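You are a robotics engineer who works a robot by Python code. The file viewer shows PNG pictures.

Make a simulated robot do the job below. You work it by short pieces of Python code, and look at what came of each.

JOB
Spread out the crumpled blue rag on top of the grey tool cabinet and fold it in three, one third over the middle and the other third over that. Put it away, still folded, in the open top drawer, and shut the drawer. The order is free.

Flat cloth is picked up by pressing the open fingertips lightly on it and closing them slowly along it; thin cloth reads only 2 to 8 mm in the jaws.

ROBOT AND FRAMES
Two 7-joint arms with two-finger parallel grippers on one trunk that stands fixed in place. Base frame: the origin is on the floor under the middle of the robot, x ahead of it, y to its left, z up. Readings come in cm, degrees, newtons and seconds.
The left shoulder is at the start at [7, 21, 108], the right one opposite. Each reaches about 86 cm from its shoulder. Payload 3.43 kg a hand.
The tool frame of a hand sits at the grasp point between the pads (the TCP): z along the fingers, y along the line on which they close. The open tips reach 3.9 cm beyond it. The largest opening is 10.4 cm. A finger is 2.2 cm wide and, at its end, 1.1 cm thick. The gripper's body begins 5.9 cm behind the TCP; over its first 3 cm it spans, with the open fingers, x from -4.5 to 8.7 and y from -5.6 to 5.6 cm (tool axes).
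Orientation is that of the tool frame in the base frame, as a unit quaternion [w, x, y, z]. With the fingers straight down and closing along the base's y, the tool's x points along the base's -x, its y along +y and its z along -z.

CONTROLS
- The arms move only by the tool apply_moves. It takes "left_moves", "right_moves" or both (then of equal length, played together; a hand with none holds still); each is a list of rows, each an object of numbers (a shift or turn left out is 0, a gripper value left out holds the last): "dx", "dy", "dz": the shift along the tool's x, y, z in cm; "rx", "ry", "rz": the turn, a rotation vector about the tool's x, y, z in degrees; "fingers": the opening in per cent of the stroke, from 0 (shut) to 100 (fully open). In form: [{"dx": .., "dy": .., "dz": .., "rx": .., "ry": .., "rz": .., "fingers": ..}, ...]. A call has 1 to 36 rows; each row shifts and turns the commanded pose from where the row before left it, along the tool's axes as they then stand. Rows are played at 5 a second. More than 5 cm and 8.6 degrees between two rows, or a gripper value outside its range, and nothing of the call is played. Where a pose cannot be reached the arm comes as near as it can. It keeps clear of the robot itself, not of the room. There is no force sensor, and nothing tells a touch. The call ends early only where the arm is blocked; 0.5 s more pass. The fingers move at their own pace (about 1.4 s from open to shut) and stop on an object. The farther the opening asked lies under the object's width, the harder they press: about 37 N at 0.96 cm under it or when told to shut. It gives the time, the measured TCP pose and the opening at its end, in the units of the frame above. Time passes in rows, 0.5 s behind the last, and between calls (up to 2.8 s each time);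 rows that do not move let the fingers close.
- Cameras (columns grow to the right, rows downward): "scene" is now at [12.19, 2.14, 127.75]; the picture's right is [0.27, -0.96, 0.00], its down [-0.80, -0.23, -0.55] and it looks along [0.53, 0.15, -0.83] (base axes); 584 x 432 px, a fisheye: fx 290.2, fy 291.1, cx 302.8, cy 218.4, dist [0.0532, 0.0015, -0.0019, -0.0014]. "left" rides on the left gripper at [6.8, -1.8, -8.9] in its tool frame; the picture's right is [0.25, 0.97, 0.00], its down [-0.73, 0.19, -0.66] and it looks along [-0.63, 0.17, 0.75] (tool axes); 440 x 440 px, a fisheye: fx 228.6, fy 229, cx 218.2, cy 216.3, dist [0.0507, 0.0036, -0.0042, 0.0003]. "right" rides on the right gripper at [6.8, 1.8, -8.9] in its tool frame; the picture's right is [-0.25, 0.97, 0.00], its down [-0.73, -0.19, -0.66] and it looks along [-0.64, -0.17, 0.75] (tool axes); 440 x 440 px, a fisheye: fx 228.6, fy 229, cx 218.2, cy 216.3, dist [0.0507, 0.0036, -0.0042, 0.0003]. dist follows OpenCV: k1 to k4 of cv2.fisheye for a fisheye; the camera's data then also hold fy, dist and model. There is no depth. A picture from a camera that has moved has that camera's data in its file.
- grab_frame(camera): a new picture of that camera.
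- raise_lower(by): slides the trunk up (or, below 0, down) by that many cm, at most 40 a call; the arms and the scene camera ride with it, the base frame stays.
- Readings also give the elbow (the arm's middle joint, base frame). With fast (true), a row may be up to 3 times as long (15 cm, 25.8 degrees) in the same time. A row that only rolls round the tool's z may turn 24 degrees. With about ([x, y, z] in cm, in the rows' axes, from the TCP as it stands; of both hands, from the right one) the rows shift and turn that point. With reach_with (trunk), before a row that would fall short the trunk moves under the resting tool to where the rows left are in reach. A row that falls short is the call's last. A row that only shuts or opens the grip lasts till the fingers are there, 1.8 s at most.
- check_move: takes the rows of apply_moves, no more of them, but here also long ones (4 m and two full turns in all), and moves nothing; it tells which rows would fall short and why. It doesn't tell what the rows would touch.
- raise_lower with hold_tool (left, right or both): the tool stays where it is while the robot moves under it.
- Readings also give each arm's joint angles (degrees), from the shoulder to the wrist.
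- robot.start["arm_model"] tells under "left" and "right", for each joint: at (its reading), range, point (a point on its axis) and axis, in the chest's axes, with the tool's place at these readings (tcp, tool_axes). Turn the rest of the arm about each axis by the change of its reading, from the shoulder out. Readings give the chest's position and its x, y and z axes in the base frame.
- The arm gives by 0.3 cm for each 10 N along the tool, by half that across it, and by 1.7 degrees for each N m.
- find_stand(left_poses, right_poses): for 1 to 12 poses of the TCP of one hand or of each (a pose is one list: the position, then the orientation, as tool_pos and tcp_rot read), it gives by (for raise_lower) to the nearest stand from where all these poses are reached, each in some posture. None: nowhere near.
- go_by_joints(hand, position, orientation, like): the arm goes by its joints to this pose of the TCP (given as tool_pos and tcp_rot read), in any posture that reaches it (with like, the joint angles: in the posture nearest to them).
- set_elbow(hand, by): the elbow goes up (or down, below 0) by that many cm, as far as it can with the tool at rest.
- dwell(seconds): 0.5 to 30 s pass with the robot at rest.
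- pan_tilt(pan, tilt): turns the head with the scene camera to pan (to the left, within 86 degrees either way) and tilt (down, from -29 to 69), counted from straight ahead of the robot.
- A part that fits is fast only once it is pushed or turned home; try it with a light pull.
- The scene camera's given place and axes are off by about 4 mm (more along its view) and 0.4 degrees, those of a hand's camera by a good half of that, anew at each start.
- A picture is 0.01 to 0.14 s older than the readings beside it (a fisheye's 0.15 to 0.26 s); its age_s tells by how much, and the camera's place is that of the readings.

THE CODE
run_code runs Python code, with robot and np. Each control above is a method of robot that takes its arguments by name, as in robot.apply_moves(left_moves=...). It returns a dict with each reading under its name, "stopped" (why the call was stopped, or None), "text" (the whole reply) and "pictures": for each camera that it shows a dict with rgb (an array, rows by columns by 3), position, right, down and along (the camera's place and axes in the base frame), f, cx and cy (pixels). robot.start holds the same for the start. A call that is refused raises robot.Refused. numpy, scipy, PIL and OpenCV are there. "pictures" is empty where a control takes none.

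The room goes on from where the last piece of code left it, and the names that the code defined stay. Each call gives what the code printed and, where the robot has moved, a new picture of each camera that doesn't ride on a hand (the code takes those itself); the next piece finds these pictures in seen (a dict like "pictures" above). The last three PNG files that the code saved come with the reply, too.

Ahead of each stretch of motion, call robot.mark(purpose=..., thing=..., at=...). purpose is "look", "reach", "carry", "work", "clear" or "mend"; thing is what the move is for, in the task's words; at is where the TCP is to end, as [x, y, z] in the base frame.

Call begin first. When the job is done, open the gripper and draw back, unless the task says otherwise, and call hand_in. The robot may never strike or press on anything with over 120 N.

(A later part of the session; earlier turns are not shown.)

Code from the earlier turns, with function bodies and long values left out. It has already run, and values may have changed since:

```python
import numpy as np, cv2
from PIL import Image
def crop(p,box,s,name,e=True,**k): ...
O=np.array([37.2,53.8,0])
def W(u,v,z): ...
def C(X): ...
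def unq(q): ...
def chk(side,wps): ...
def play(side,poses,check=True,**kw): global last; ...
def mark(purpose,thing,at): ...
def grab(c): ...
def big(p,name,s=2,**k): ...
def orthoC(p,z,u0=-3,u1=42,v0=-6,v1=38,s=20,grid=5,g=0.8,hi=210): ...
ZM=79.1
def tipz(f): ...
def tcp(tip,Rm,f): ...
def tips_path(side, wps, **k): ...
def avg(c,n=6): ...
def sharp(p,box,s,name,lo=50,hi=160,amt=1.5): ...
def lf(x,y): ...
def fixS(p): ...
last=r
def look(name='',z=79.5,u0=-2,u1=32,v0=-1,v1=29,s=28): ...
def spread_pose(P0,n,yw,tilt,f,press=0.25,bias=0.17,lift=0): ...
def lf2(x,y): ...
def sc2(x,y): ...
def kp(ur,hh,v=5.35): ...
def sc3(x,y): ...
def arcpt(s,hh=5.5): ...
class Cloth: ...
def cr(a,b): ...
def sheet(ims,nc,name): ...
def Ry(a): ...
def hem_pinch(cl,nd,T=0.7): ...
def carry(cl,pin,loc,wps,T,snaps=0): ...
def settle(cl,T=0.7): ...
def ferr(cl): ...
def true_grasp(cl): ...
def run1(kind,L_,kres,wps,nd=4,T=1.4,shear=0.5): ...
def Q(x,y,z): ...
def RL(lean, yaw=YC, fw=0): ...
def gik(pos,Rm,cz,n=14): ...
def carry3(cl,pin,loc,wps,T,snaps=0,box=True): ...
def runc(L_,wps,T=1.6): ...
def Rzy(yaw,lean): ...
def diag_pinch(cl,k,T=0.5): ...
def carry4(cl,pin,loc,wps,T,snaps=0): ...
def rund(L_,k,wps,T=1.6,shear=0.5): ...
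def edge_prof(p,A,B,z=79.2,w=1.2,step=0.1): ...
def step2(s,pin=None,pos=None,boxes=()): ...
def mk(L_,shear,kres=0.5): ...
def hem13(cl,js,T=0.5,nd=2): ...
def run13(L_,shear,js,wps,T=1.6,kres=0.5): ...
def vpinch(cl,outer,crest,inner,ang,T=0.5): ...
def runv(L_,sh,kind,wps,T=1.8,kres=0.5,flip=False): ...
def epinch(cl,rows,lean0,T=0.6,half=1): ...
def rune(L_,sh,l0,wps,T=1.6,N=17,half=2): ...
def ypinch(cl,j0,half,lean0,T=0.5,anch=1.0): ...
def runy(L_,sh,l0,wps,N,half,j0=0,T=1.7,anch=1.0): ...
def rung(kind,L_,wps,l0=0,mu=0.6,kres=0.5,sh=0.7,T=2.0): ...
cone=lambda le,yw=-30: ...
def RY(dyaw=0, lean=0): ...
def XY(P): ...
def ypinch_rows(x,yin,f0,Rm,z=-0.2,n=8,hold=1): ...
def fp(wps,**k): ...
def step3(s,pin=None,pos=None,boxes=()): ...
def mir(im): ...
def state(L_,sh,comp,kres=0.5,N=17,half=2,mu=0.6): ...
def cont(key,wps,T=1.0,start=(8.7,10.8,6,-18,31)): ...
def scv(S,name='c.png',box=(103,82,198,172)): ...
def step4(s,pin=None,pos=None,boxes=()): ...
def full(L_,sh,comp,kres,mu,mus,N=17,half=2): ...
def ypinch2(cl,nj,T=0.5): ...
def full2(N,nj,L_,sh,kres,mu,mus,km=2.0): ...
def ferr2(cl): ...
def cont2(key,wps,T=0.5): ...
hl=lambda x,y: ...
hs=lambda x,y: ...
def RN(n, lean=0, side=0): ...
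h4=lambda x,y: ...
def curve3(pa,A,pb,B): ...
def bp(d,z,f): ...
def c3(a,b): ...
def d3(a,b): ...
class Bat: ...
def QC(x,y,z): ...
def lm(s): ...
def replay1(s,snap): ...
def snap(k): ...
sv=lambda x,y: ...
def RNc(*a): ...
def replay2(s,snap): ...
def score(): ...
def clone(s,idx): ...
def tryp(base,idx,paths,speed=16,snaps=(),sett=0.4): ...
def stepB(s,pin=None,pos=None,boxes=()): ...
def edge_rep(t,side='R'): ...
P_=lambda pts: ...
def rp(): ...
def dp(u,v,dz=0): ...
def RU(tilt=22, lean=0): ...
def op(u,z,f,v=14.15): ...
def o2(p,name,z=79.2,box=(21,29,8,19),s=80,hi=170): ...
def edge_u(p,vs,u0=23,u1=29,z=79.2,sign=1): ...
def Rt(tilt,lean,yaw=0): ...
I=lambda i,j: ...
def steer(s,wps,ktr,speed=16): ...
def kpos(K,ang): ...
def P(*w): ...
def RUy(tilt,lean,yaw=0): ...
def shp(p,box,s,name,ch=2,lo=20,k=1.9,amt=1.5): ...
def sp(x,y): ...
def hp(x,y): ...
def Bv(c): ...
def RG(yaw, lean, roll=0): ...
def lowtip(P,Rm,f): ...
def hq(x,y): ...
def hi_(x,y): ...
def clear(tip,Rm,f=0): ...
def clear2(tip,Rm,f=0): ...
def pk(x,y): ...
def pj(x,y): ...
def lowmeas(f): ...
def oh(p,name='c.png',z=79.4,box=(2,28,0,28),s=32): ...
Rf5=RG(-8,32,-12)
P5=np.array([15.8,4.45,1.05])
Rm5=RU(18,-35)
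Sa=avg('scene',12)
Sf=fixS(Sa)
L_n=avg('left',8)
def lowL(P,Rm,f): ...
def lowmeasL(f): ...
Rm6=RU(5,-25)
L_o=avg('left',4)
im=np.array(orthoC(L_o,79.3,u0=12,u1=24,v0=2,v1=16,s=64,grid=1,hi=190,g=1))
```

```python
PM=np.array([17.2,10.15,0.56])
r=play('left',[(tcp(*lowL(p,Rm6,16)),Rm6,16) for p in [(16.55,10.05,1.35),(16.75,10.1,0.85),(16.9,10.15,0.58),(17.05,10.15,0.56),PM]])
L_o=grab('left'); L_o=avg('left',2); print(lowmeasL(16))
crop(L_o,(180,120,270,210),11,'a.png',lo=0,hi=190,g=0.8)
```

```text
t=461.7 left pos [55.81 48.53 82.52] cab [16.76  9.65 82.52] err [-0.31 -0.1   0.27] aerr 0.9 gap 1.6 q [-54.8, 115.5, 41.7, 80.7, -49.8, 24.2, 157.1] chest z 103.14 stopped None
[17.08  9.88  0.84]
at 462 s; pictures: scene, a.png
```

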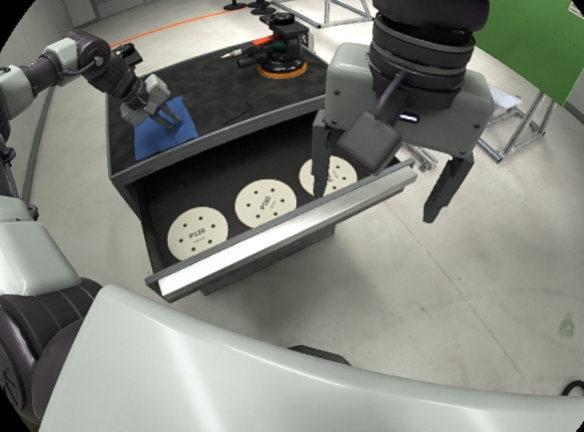

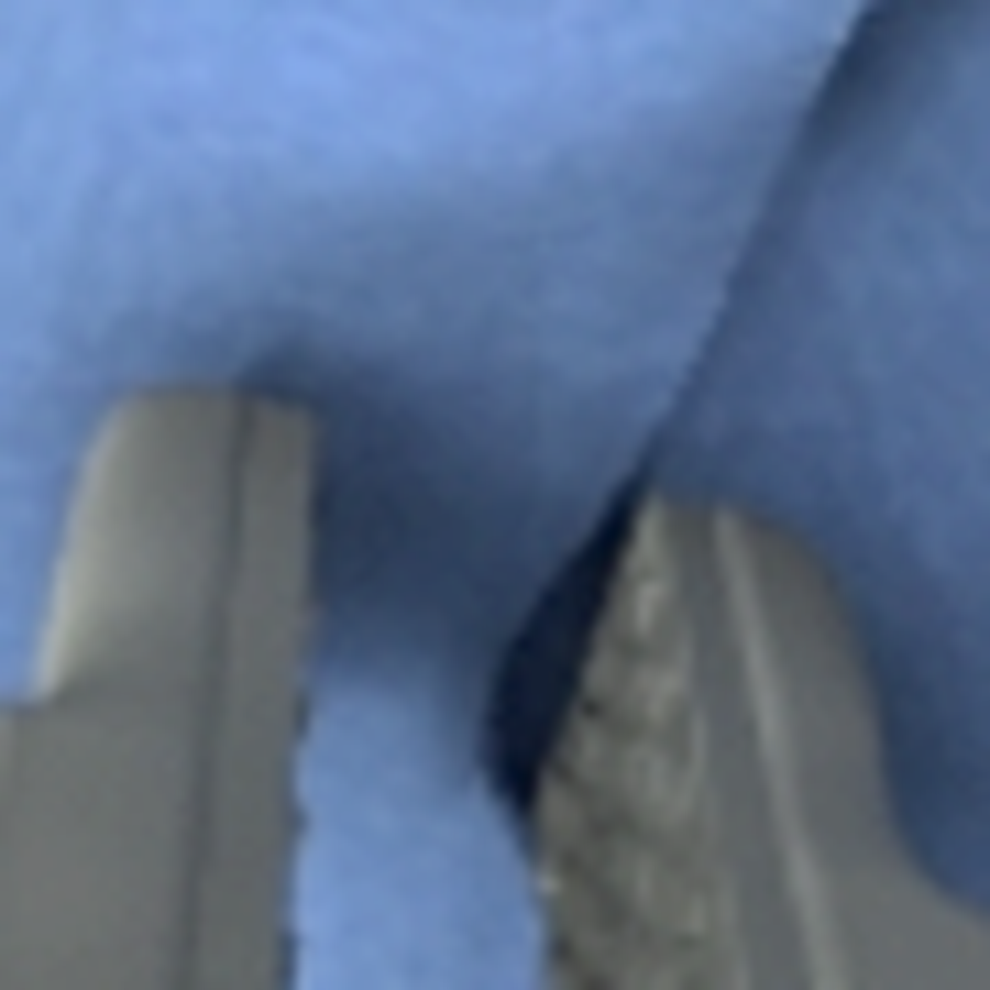

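```python
PM=np.array([17.3,10.2,0.3])
r=play('left',[(tcp(*lowL(p,Rm6,16)),Rm6,16) for p in [(17.2,10.2,0.3),PM]]); print(lowmeasL(16))
L_o=grab('left'); crop(L_o,(180,120,270,210),11,'a.png',lo=0,hi=190,g=0.8)
```

```text
t=462.4 left pos [55.94 48.43 82.19] cab [16.93  9.67 82.19] err [-0.28 -0.16  0.2 ] aerr 0.9 gap 1.6 q [-55.3, 115.6, 41.7, 80.7, -49.3, 24.0, 157.4] chest z 103.14 stopped None
[17.24  9.91  0.51]
at 462 s; pictures: scene, a.png
```

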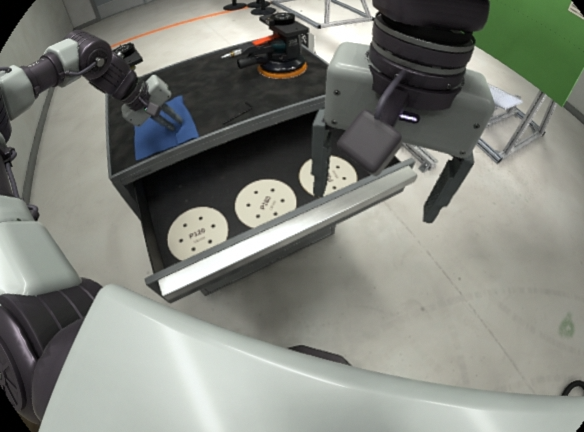

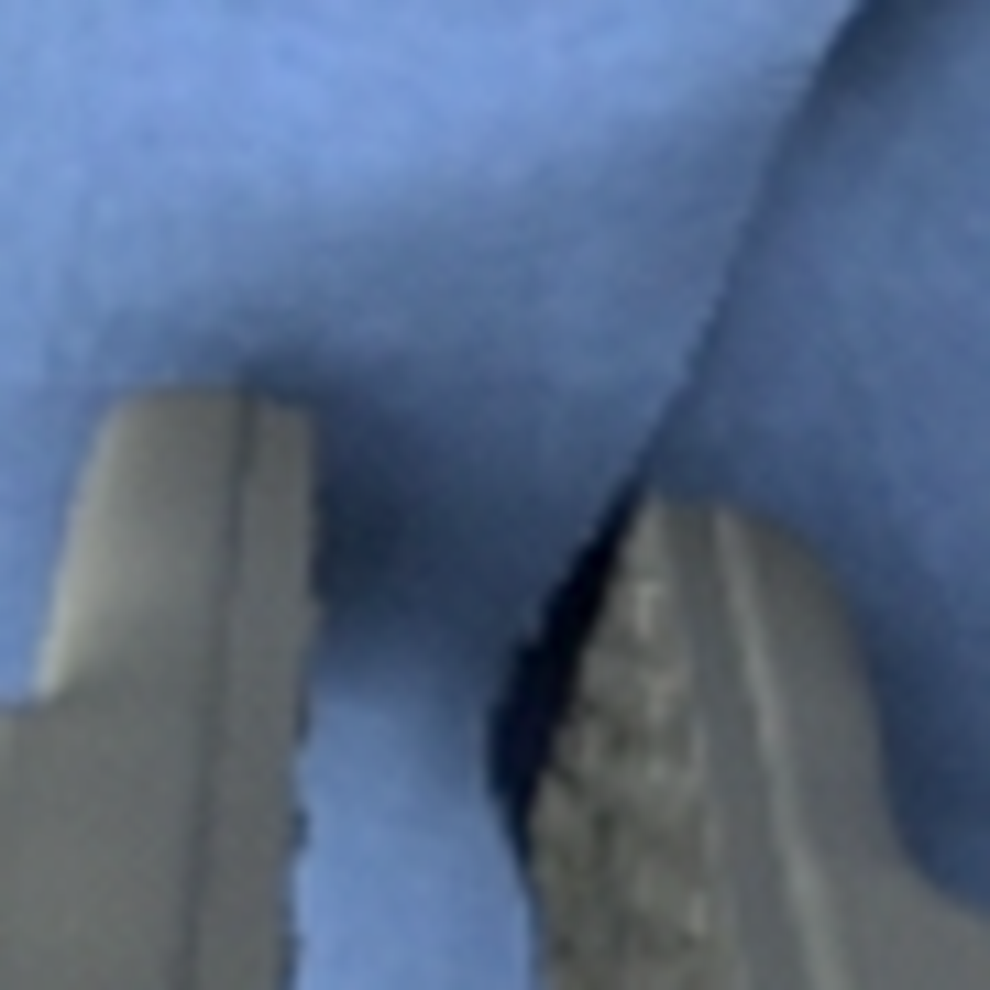

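```python
r=play('left',[(tcp(*lowL(PM+[0,0,0.08],Rm6,f)),Rm6,f) for f in (13,10,7,4,1,0,0,0)]); print(lowmeasL(0))
L_o=grab('left'); crop(L_o,(170,100,280,210),9,'a.png',lo=0,hi=190,g=0.8)
```

```text
t=464.5 left pos [55.55 48.96 81.47] cab [16.27  9.76 81.47] err [-0.24 -0.1  -0.  ] aerr 0.4 gap 0.02 q [-55.6, 115.2, 41.2, 80.5, -49.1, 23.9, 156.6] chest z 103.14 stopped None
[17.21  9.97  0.38]
at 464 s; pictures: scene, a.png
```

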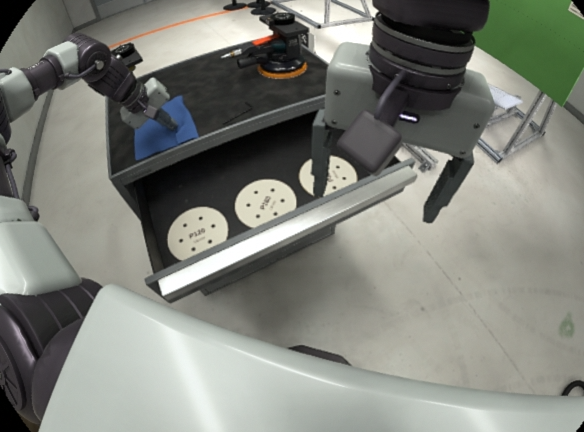

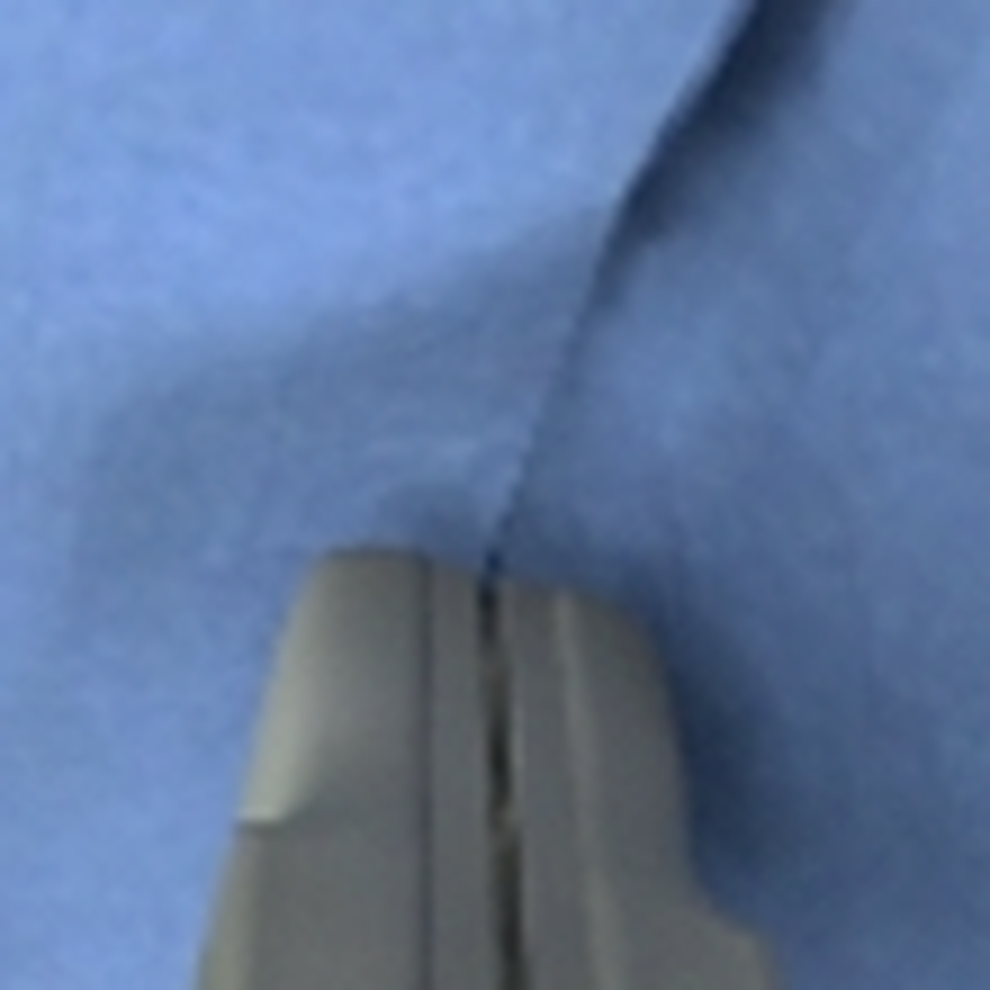

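```python
Rm7=RU(5,-32)
mark('mend','blue rag',tcp(*lowL((16.8,6.0,0.7),Rm7,18)))
r=play('left',tips_path('left',[lowL((16.7,10.0,1.8),Rm6,6),lowL((15.2,6.2,2.2),Rm7,18)],nmin=6))
L_p=grab('left'); L_p=avg('left',4); print(lowmeasL(18))
crop(L_p,(170,100,280,210),9,'a.png',lo=0,hi=190,g=0.9)
im=np.array(orthoC(L_p,79.3,u0=12,u1=24,v0=1,v1=15,s=64,grid=1,hi=190,g=1)); Image.fromarray(im).save('c.png'); print(C(L_p['position']))
Sa=avg('scene',10); Sf=fixS(Sa)
im=np.array(orthoC(Sf,79.3,u0=2,u1=28,v0=0,v1=28,s=32,hi=150,g=1)).astype(np.float32)
im=im+2.5*(cv2.GaussianBlur(im,(0,0),4)-cv2.GaussianBlur(im,(0,0),22)); Image.fromarray(np.clip(im*0.8,0,255).astype(np.uint8)).save('b.png')
```

```text
t=465.9 left pos [51.32 47.35 83.98] cab [14.47  5.61 83.98] err [-0.4  -0.12  0.06] aerr 0.6 gap 1.8 q [-45.5, 103.3, 42.1, 93.4, -53.2, 19.5, 156.8] chest z 103.14 stopped None
[15.02  5.85  2.27]
[11.84260901 -2.03438241 91.86      ]
at 466 s; pictures: scene, a.png, c.png, b.png
```

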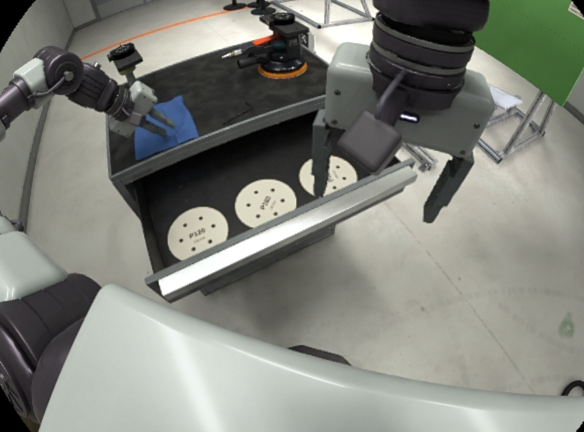

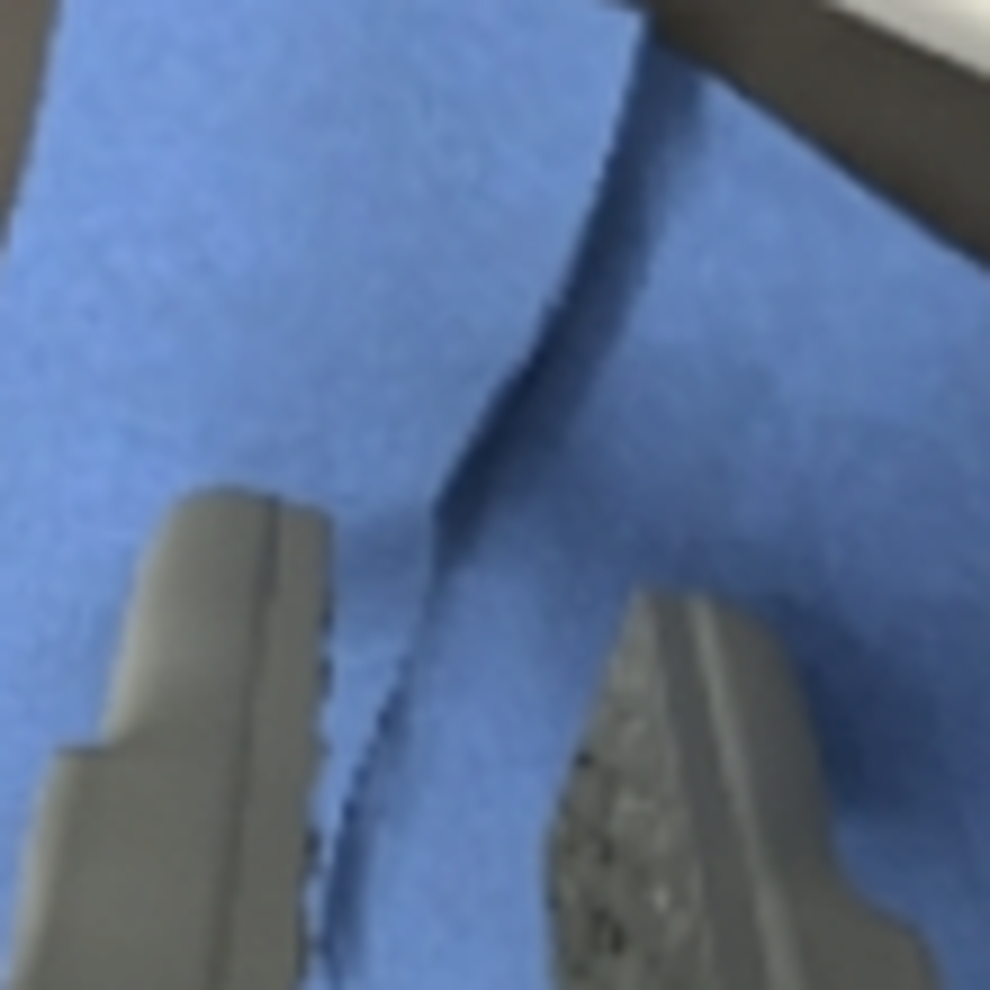

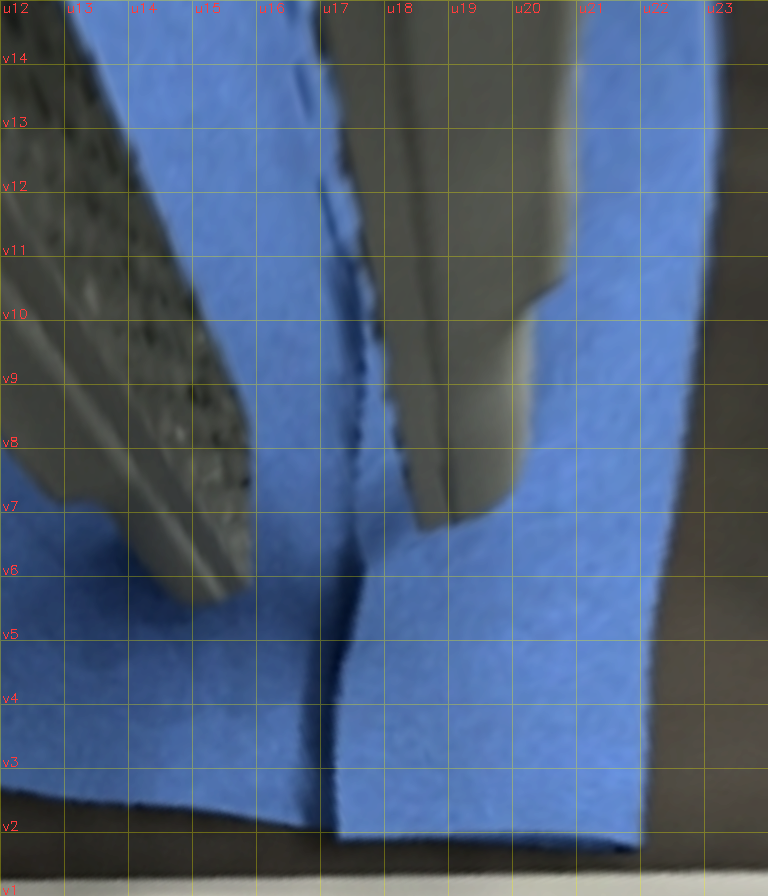

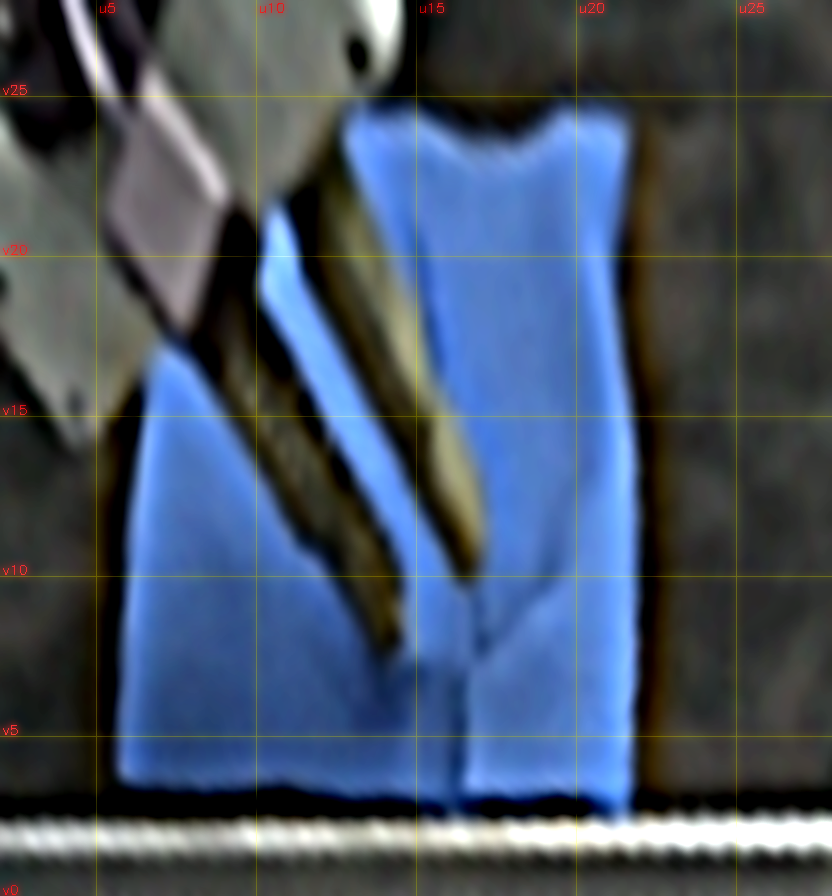

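```python
PM=np.array([17.0,4.65,0.55])
r=play('left',[(tcp(*lowL(p,Rm7,18)),Rm7,18) for p in [(15.55,5.5,1.7),(15.9,4.9,1.15),(16.25,4.65,0.65),(16.55,4.65,0.55),(16.8,4.65,0.55),PM]])
L_p=grab('left'); L_p=avg('left',2); print(lowmeasL(18))
crop(L_p,(180,120,270,210),11,'a.png',lo=0,hi=190,g=0.8)
```

```text
t=467.4 left pos [51.66 45.06 82.41] cab [16.35  4.25 82.41] err [-0.21 -0.04  0.14] aerr 0.5 gap 1.8 q [-48.0, 104.0, 41.8, 97.2, -49.3, 16.5, 160.6] chest z 103.14 stopped None
[16.9   4.49  0.7 ]
at 467 s; pictures: scene, a.png
```

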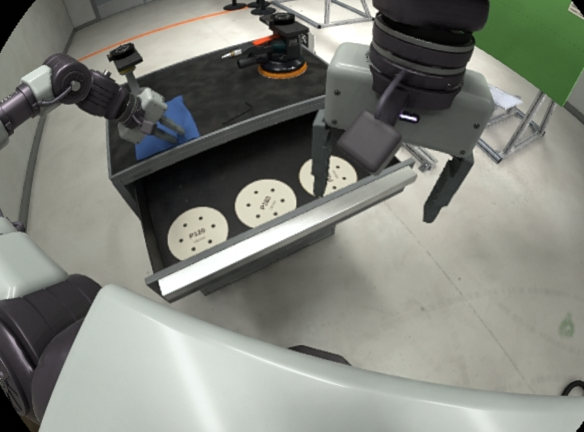

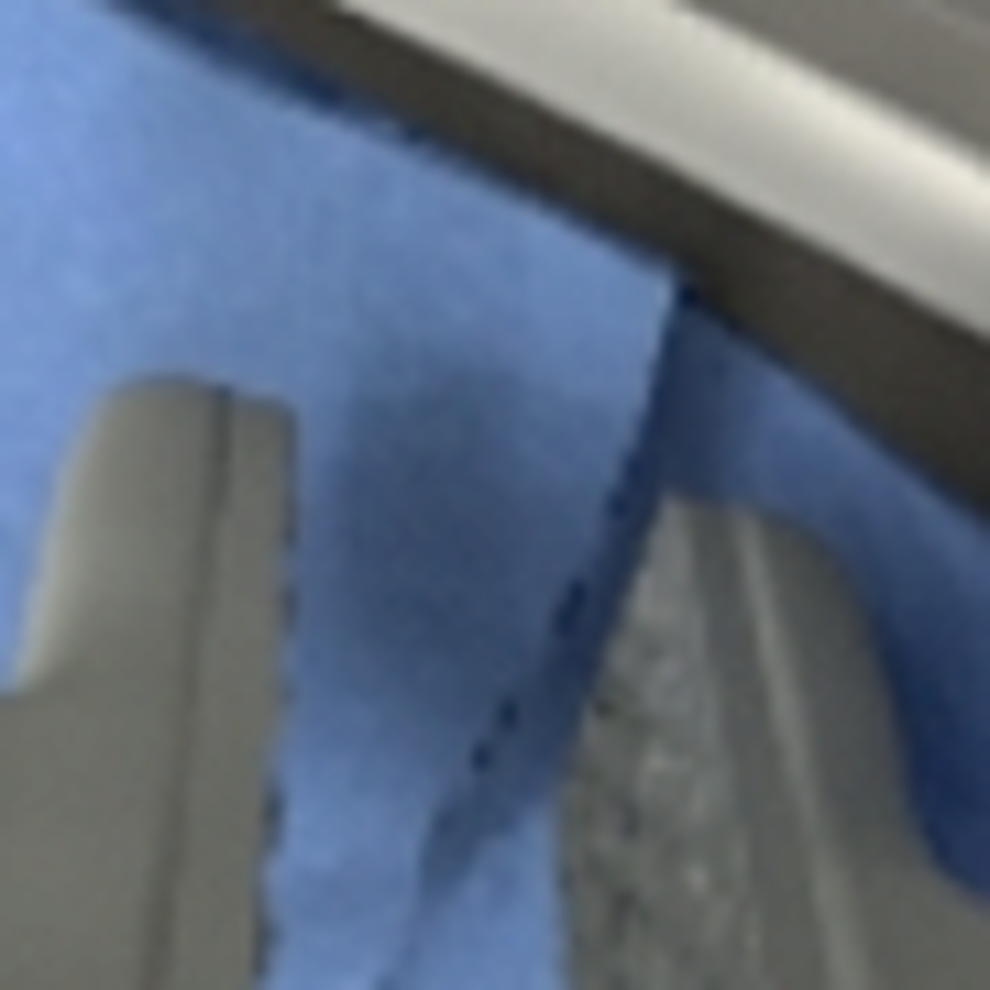

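```python
PM=np.array([17.65,4.65,0.5])
r=play('left',[(tcp(*lowL(p,Rm7,18)),Rm7,18) for p in [(17.2,4.65,0.48),(17.45,4.65,0.48),PM]])
L_p=grab('left'); L_p=avg('left',2); print(lowmeasL(18))
crop(L_p,(180,120,270,210),11,'a.png',lo=0,hi=190,g=0.8)
```

```text
t=468.3 left pos [52.1  44.64 82.34] cab [16.96  4.28 82.34] err [-0.22  0.    0.12] aerr 0.4 gap 1.8 q [-48.9, 105.0, 41.8, 97.2, -48.1, 16.3, 161.6] chest z 103.14 stopped None
[17.5   4.51  0.63]
at 468 s; pictures: scene, a.png
```

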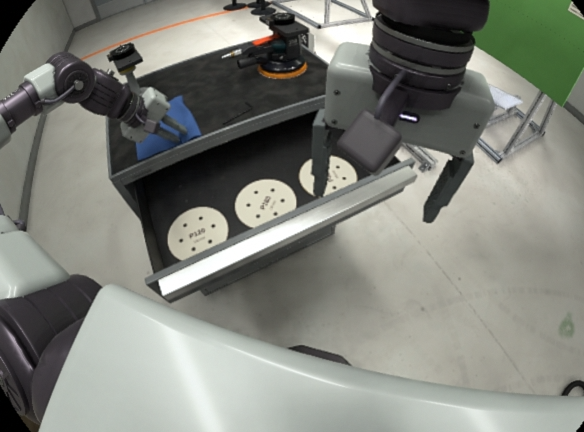

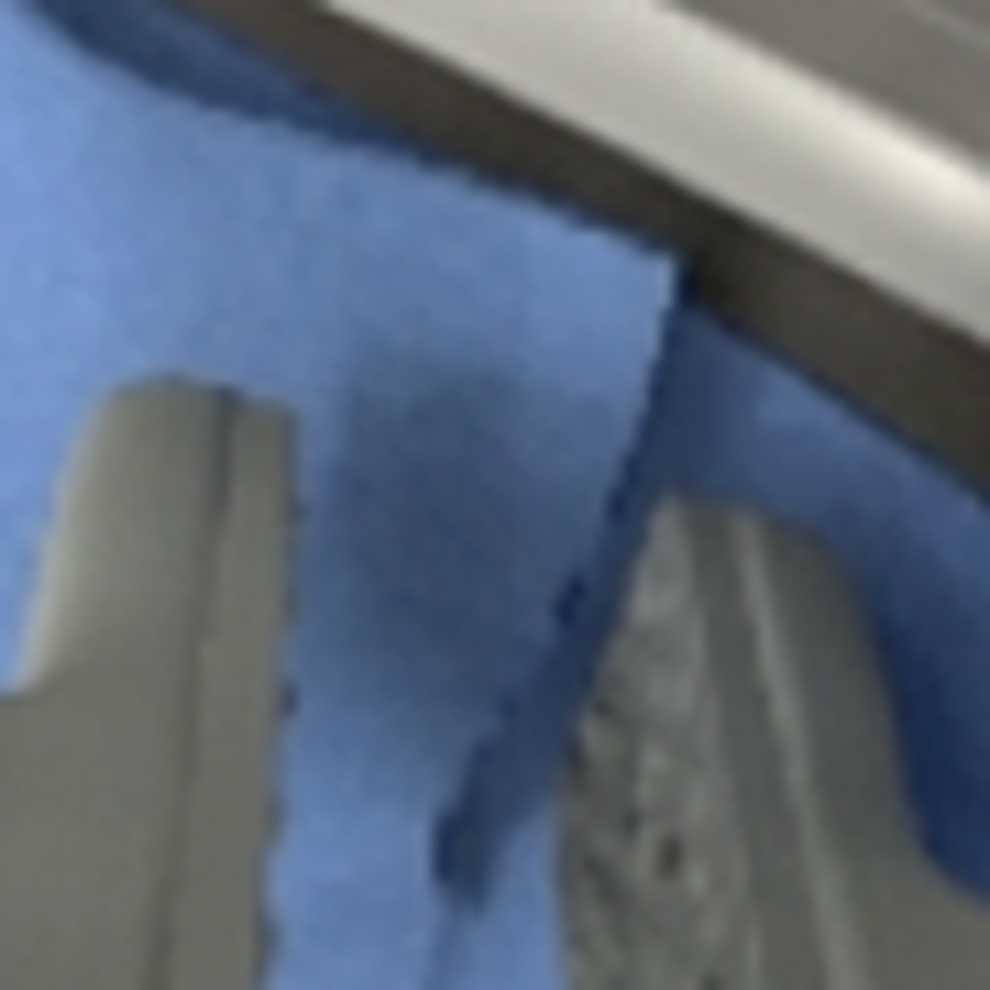

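```python
Rm8=RU(12,-50); PM=np.array([18.4,4.9,1.95])
print(clear2(*lowL(PM,Rm8,18)),chk('left',[(tcp(*lowL((18.4,11,1.95),Rm8,18)),Rm8)]))
r=play('left',tips_path('left',[lowL((17.75,4.7,1.0),RU(7,-38),18),lowL(PM,Rm8,18)],nmin=6))
L_p=grab('left'); L_p=avg('left',2); print(lowmeasL(18))
crop(L_p,(150,80,290,220),7,'a.png',lo=0,hi=190,g=0.8)
Sa=avg('scene',6); crop(Sa,(140,88,210,158),13,'b.png',lo=0,hi=150,g=0.9)
```

```text
[18.0, 25.4, 17.5, 3.1] every row is in reach
t=469.7 left pos [52.03 44.49 83.31] cab [17.02  4.12 83.31] err [-0.26 -0.11 -0.04] aerr 0.6 gap 1.8 q [-48.6, 90.8, 42.6, 104.3, -33.6, 11.1, 159.3] chest z 103.11 stopped None
[18.32  4.65  1.93]
at 470 s; pictures: scene, a.png, b.png
```

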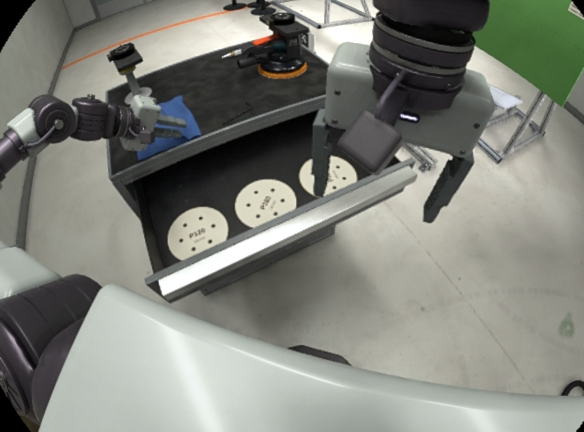

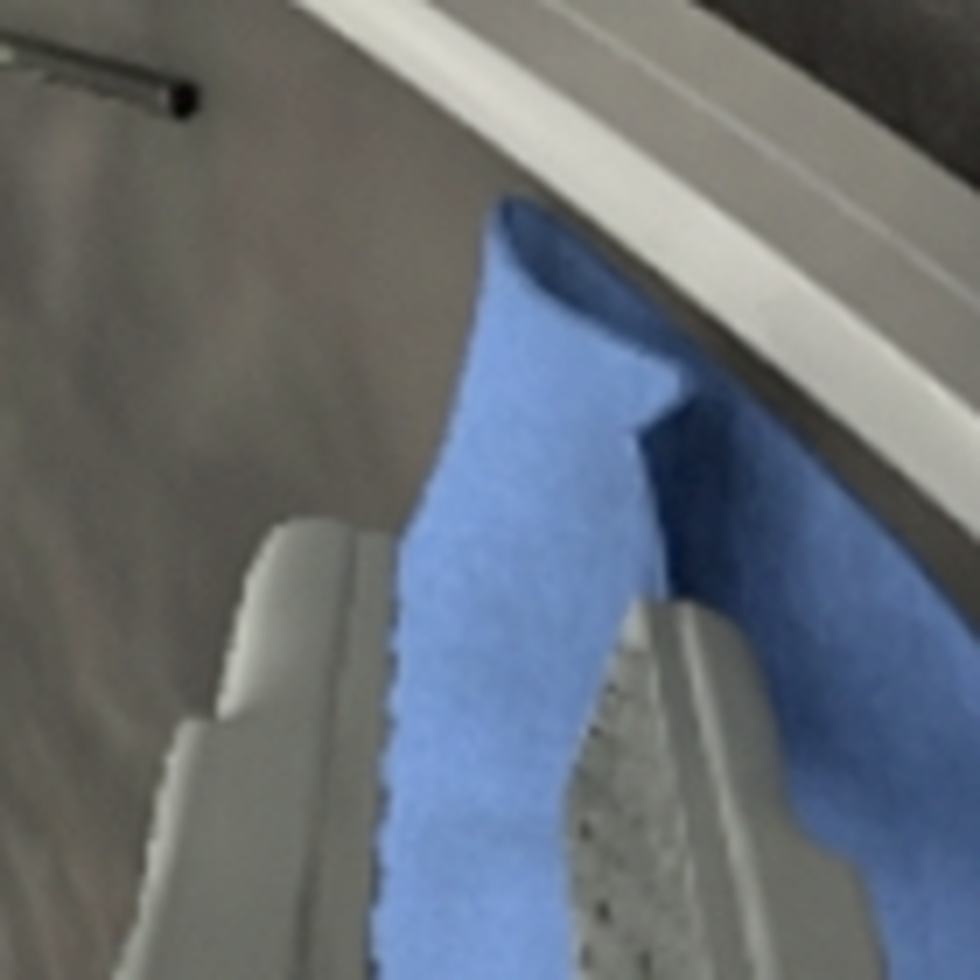

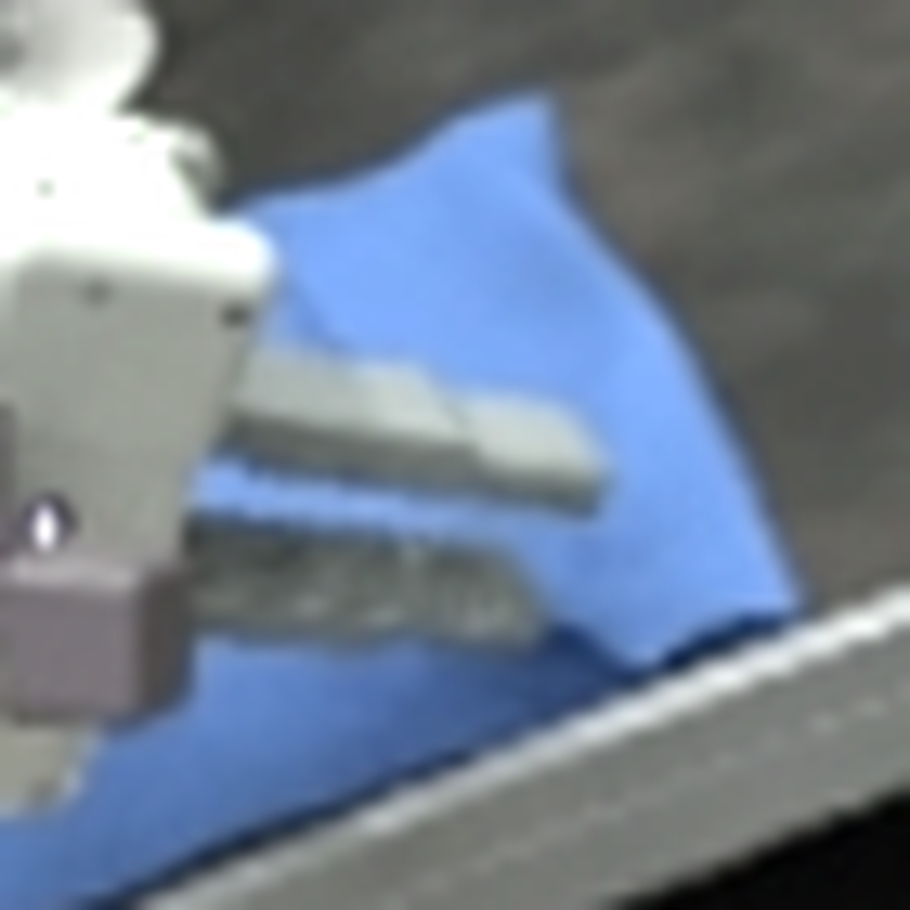

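```python
r=play('left',tips_path('left',[lowL((15.3,5.2,2.2),RU(8,-35),18)],nmin=5))
L_q=grab('left'); L_q=avg('left',4); print(lowmeasL(18))
crop(L_q,(150,60,290,200),7,'a.png',lo=0,hi=190,g=0.8)
im=np.array(orthoC(L_q,79.3,u0=12,u1=25,v0=0,v1=14,s=64,grid=1,hi=190,g=1)); Image.fromarray(im).save('c.png'); print(C(L_q['position']))
Sa=avg('scene',10); Sf=fixS(Sa)
im=np.array(orthoC(Sf,79.3,u0=2,u1=28,v0=0,v1=28,s=32,hi=150,g=1)).astype(np.float32)
im=im+2.5*(cv2.GaussianBlur(im,(0,0),4)-cv2.GaussianBlur(im,(0,0),22)); Image.fromarray(np.clip(im*0.8,0,255).astype(np.uint8)).save('b.png')
```

```text
t=471.1 left pos [50.71 46.73 83.92] cab [14.49  4.74 83.92] err [-0.18  0.03  0.05] aerr 0.4 gap 1.8 q [-44.0, 98.4, 43.2, 98.7, -52.2, 14.7, 157.8] chest z 103.11 stopped None
[15.17  5.1   2.25]
[11.46196237 -3.24140691 91.24      ]
at 471 s; pictures: scene, a.png, c.png, b.png
```

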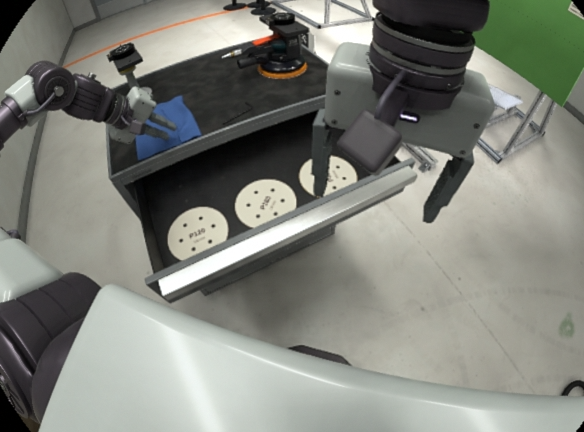

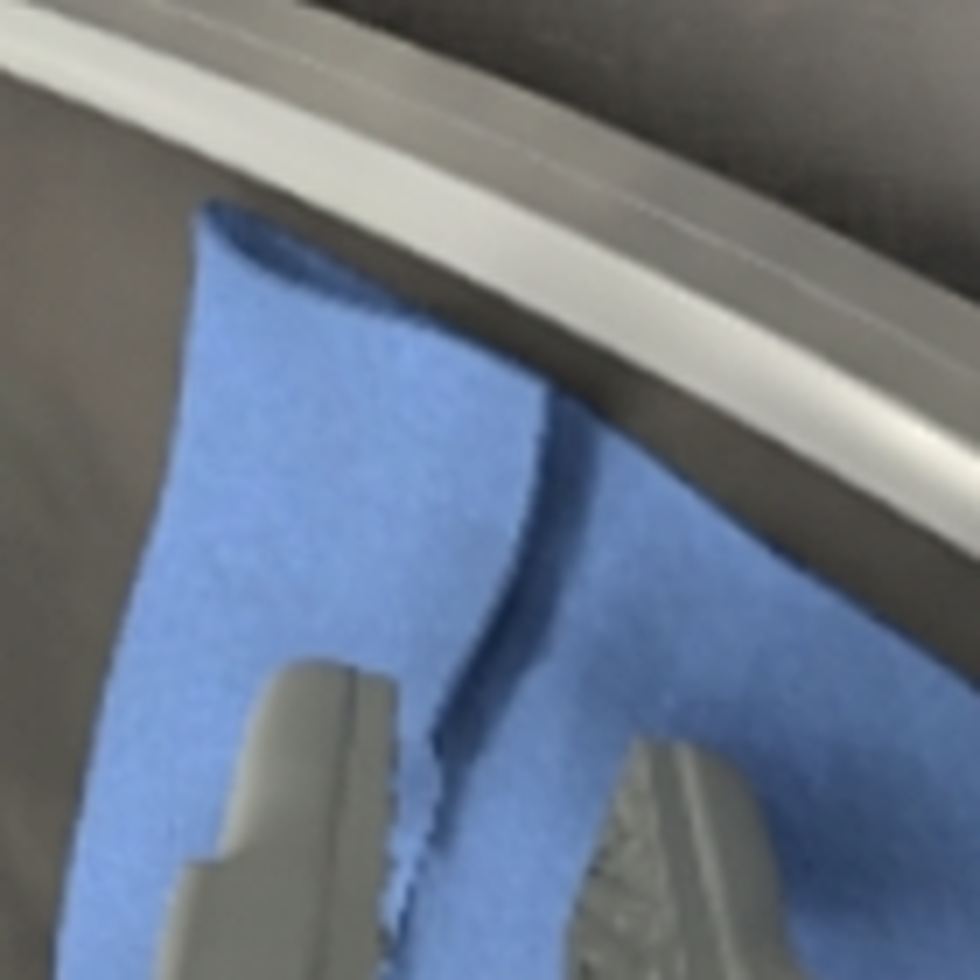

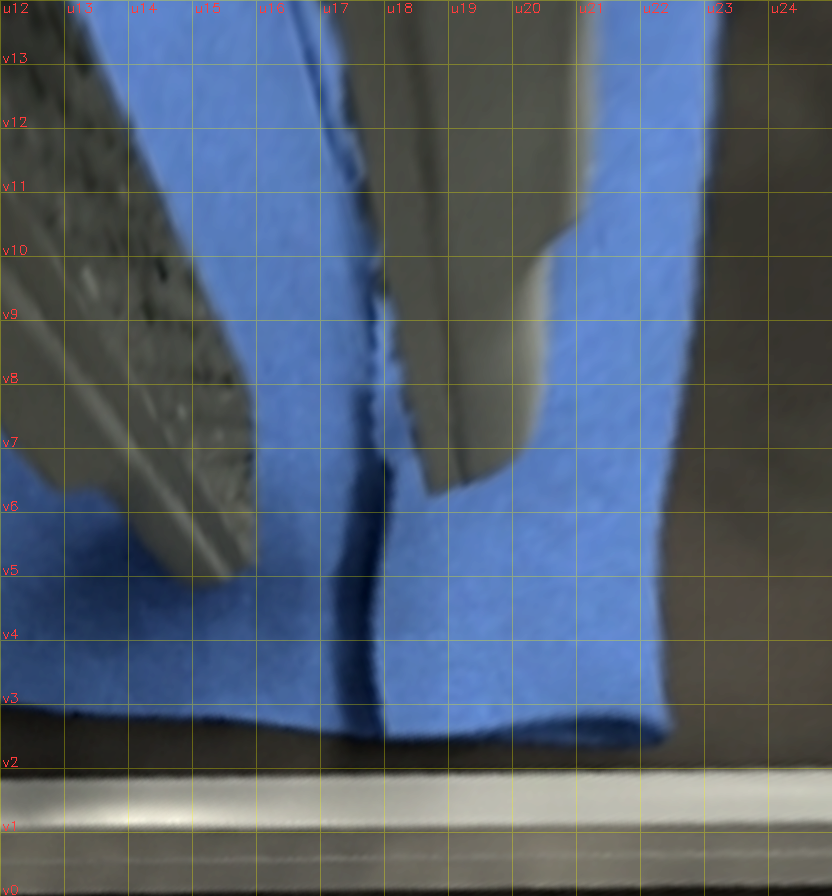

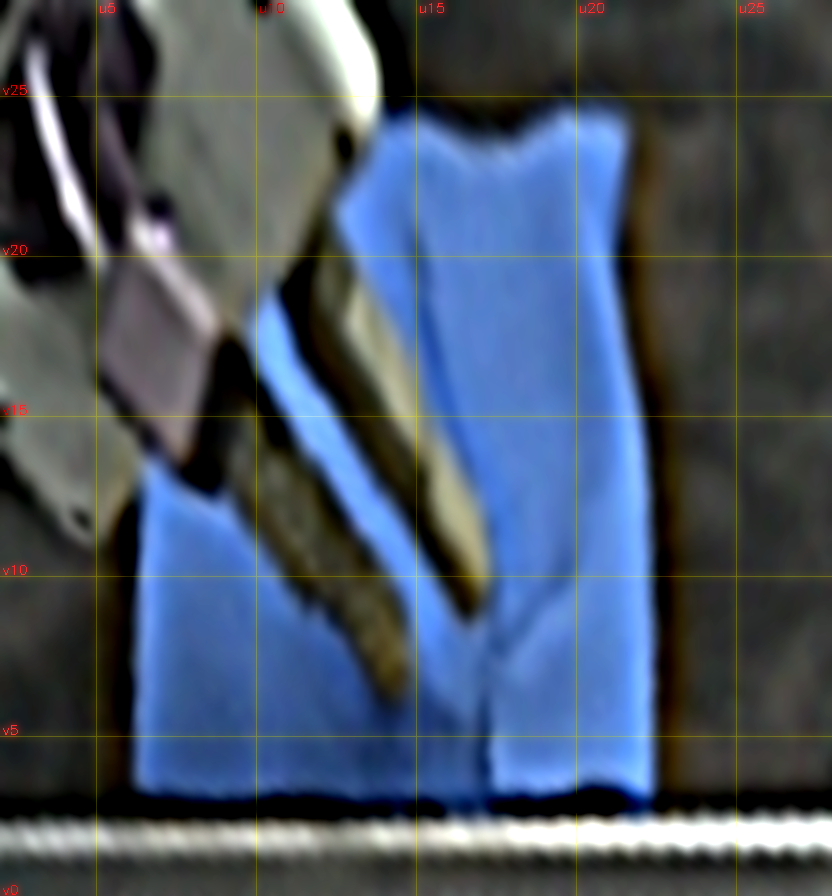

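```python
Rv=RU(0,-9)
print(chk('left',[(tcp(*lowL((16.3,5.3,1.2),Rv,60)),Rv),(tcp(*lowL((18.0,5.3,0.4),Rv,60)),Rv)]))
mark('reach','blue rag',tcp(*lowL((17.7,5.3,0.4),Rv,60)))
r=play('left',tips_path('left',[lowL((15.9,5.3,1.6),RU(2,-14),55),lowL((16.6,5.3,0.38),Rv,60)],nmin=8))
L_q=grab('left'); L_q=avg('left',3); print(lowmeasL(60))
crop(L_q,(200,90,340,230),7,'a.png',lo=0,hi=190,g=0.8)
im=np.array(orthoC(L_q,79.3,u0=12,u1=25,v0=0,v1=14,s=64,grid=1,hi=190,g=1)); Image.fromarray(im).save('c.png'); print(C(L_q['position']))
```

```text
every row is in reach
t=473.5 left pos [54.22 43.67 83.13] cab [19.13  5.12 83.13] err [-0.16 -0.1  -0.02] aerr 0.5 gap 6.17 q [-54.0, 128.3, 39.4, 82.6, -61.8, 26.6, 163.8] chest z 103.22 stopped None
[16.59  5.12  0.34]
[19.32693293 -1.67745743 92.3       ]
at 474 s; pictures: scene, a.png, c.png
```

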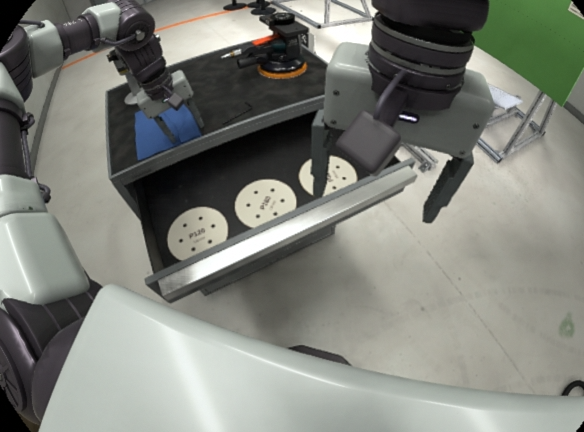

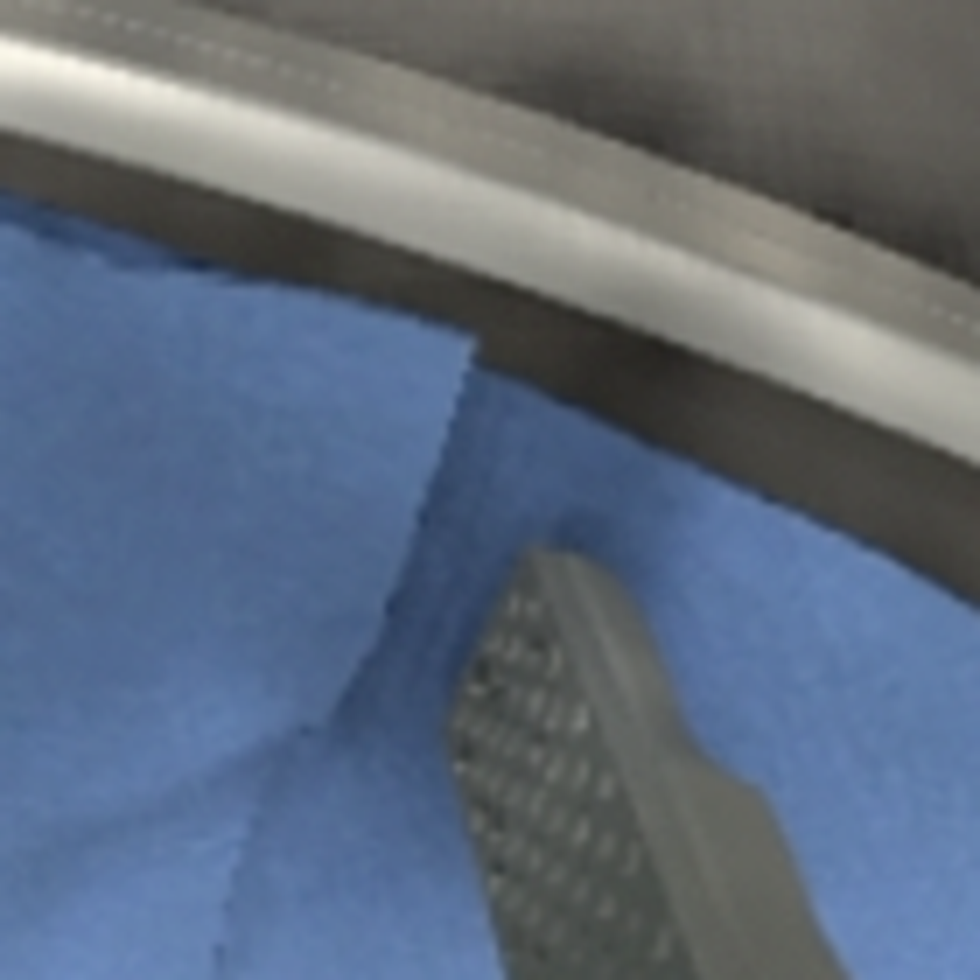

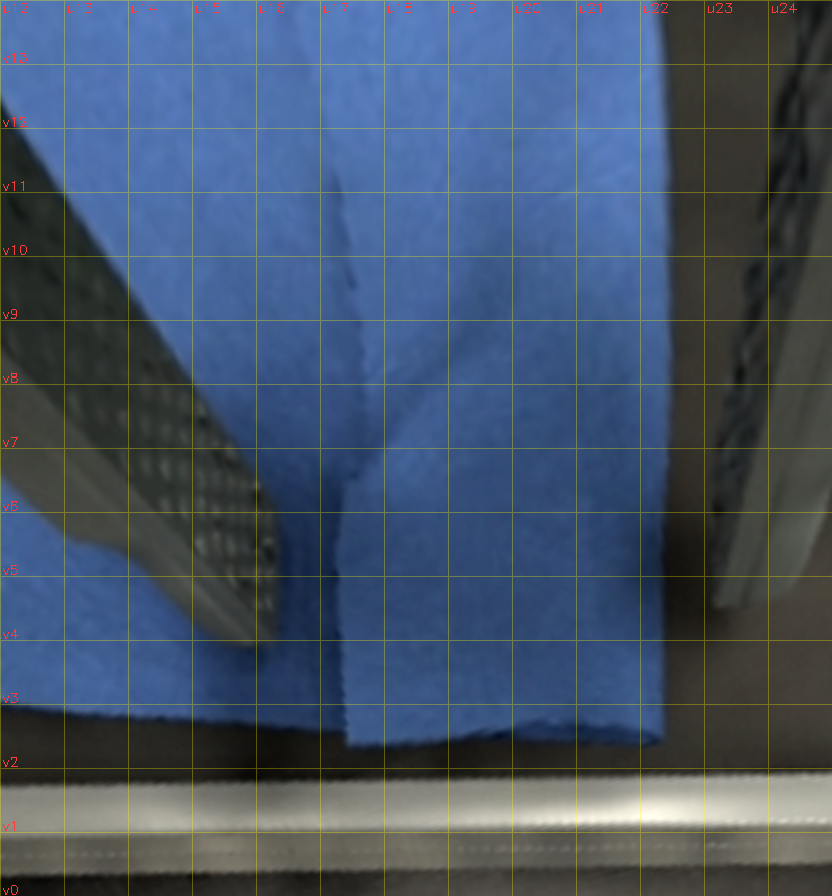

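```python
r=play('left',[(tcp(*lowL(p,Rv,60)),Rv,60) for p in [(17.0,5.35,0.46),(17.4,5.4,0.46),(17.8,5.4,0.46),(18.15,5.4,0.48)]])
L_r=grab('left'); L_r=avg('left',2); print(lowmeasL(60))
crop(L_r,(200,90,340,230),7,'a.png',lo=0,hi=190,g=0.8)
im=np.array(orthoC(L_r,79.3,u0=12,u1=25,v0=0,v1=14,s=64,grid=1,hi=190,g=1)); Image.fromarray(im).save('c.png'); print(C(L_r['position']))
```

```text
t=474.7 left pos [55.19 42.85 83.38] cab [20.4   5.24 83.38] err [-0.35  0.12  0.13] aerr 0.5 gap 6.17 q [-55.3, 130.4, 40.0, 80.8, -61.2, 27.5, 164.5] chest z 103.22 stopped None
[17.85  5.24  0.59]
[20.70396933 -1.52556679 92.35      ]
at 475 s; pictures: scene, a.png, c.png
```

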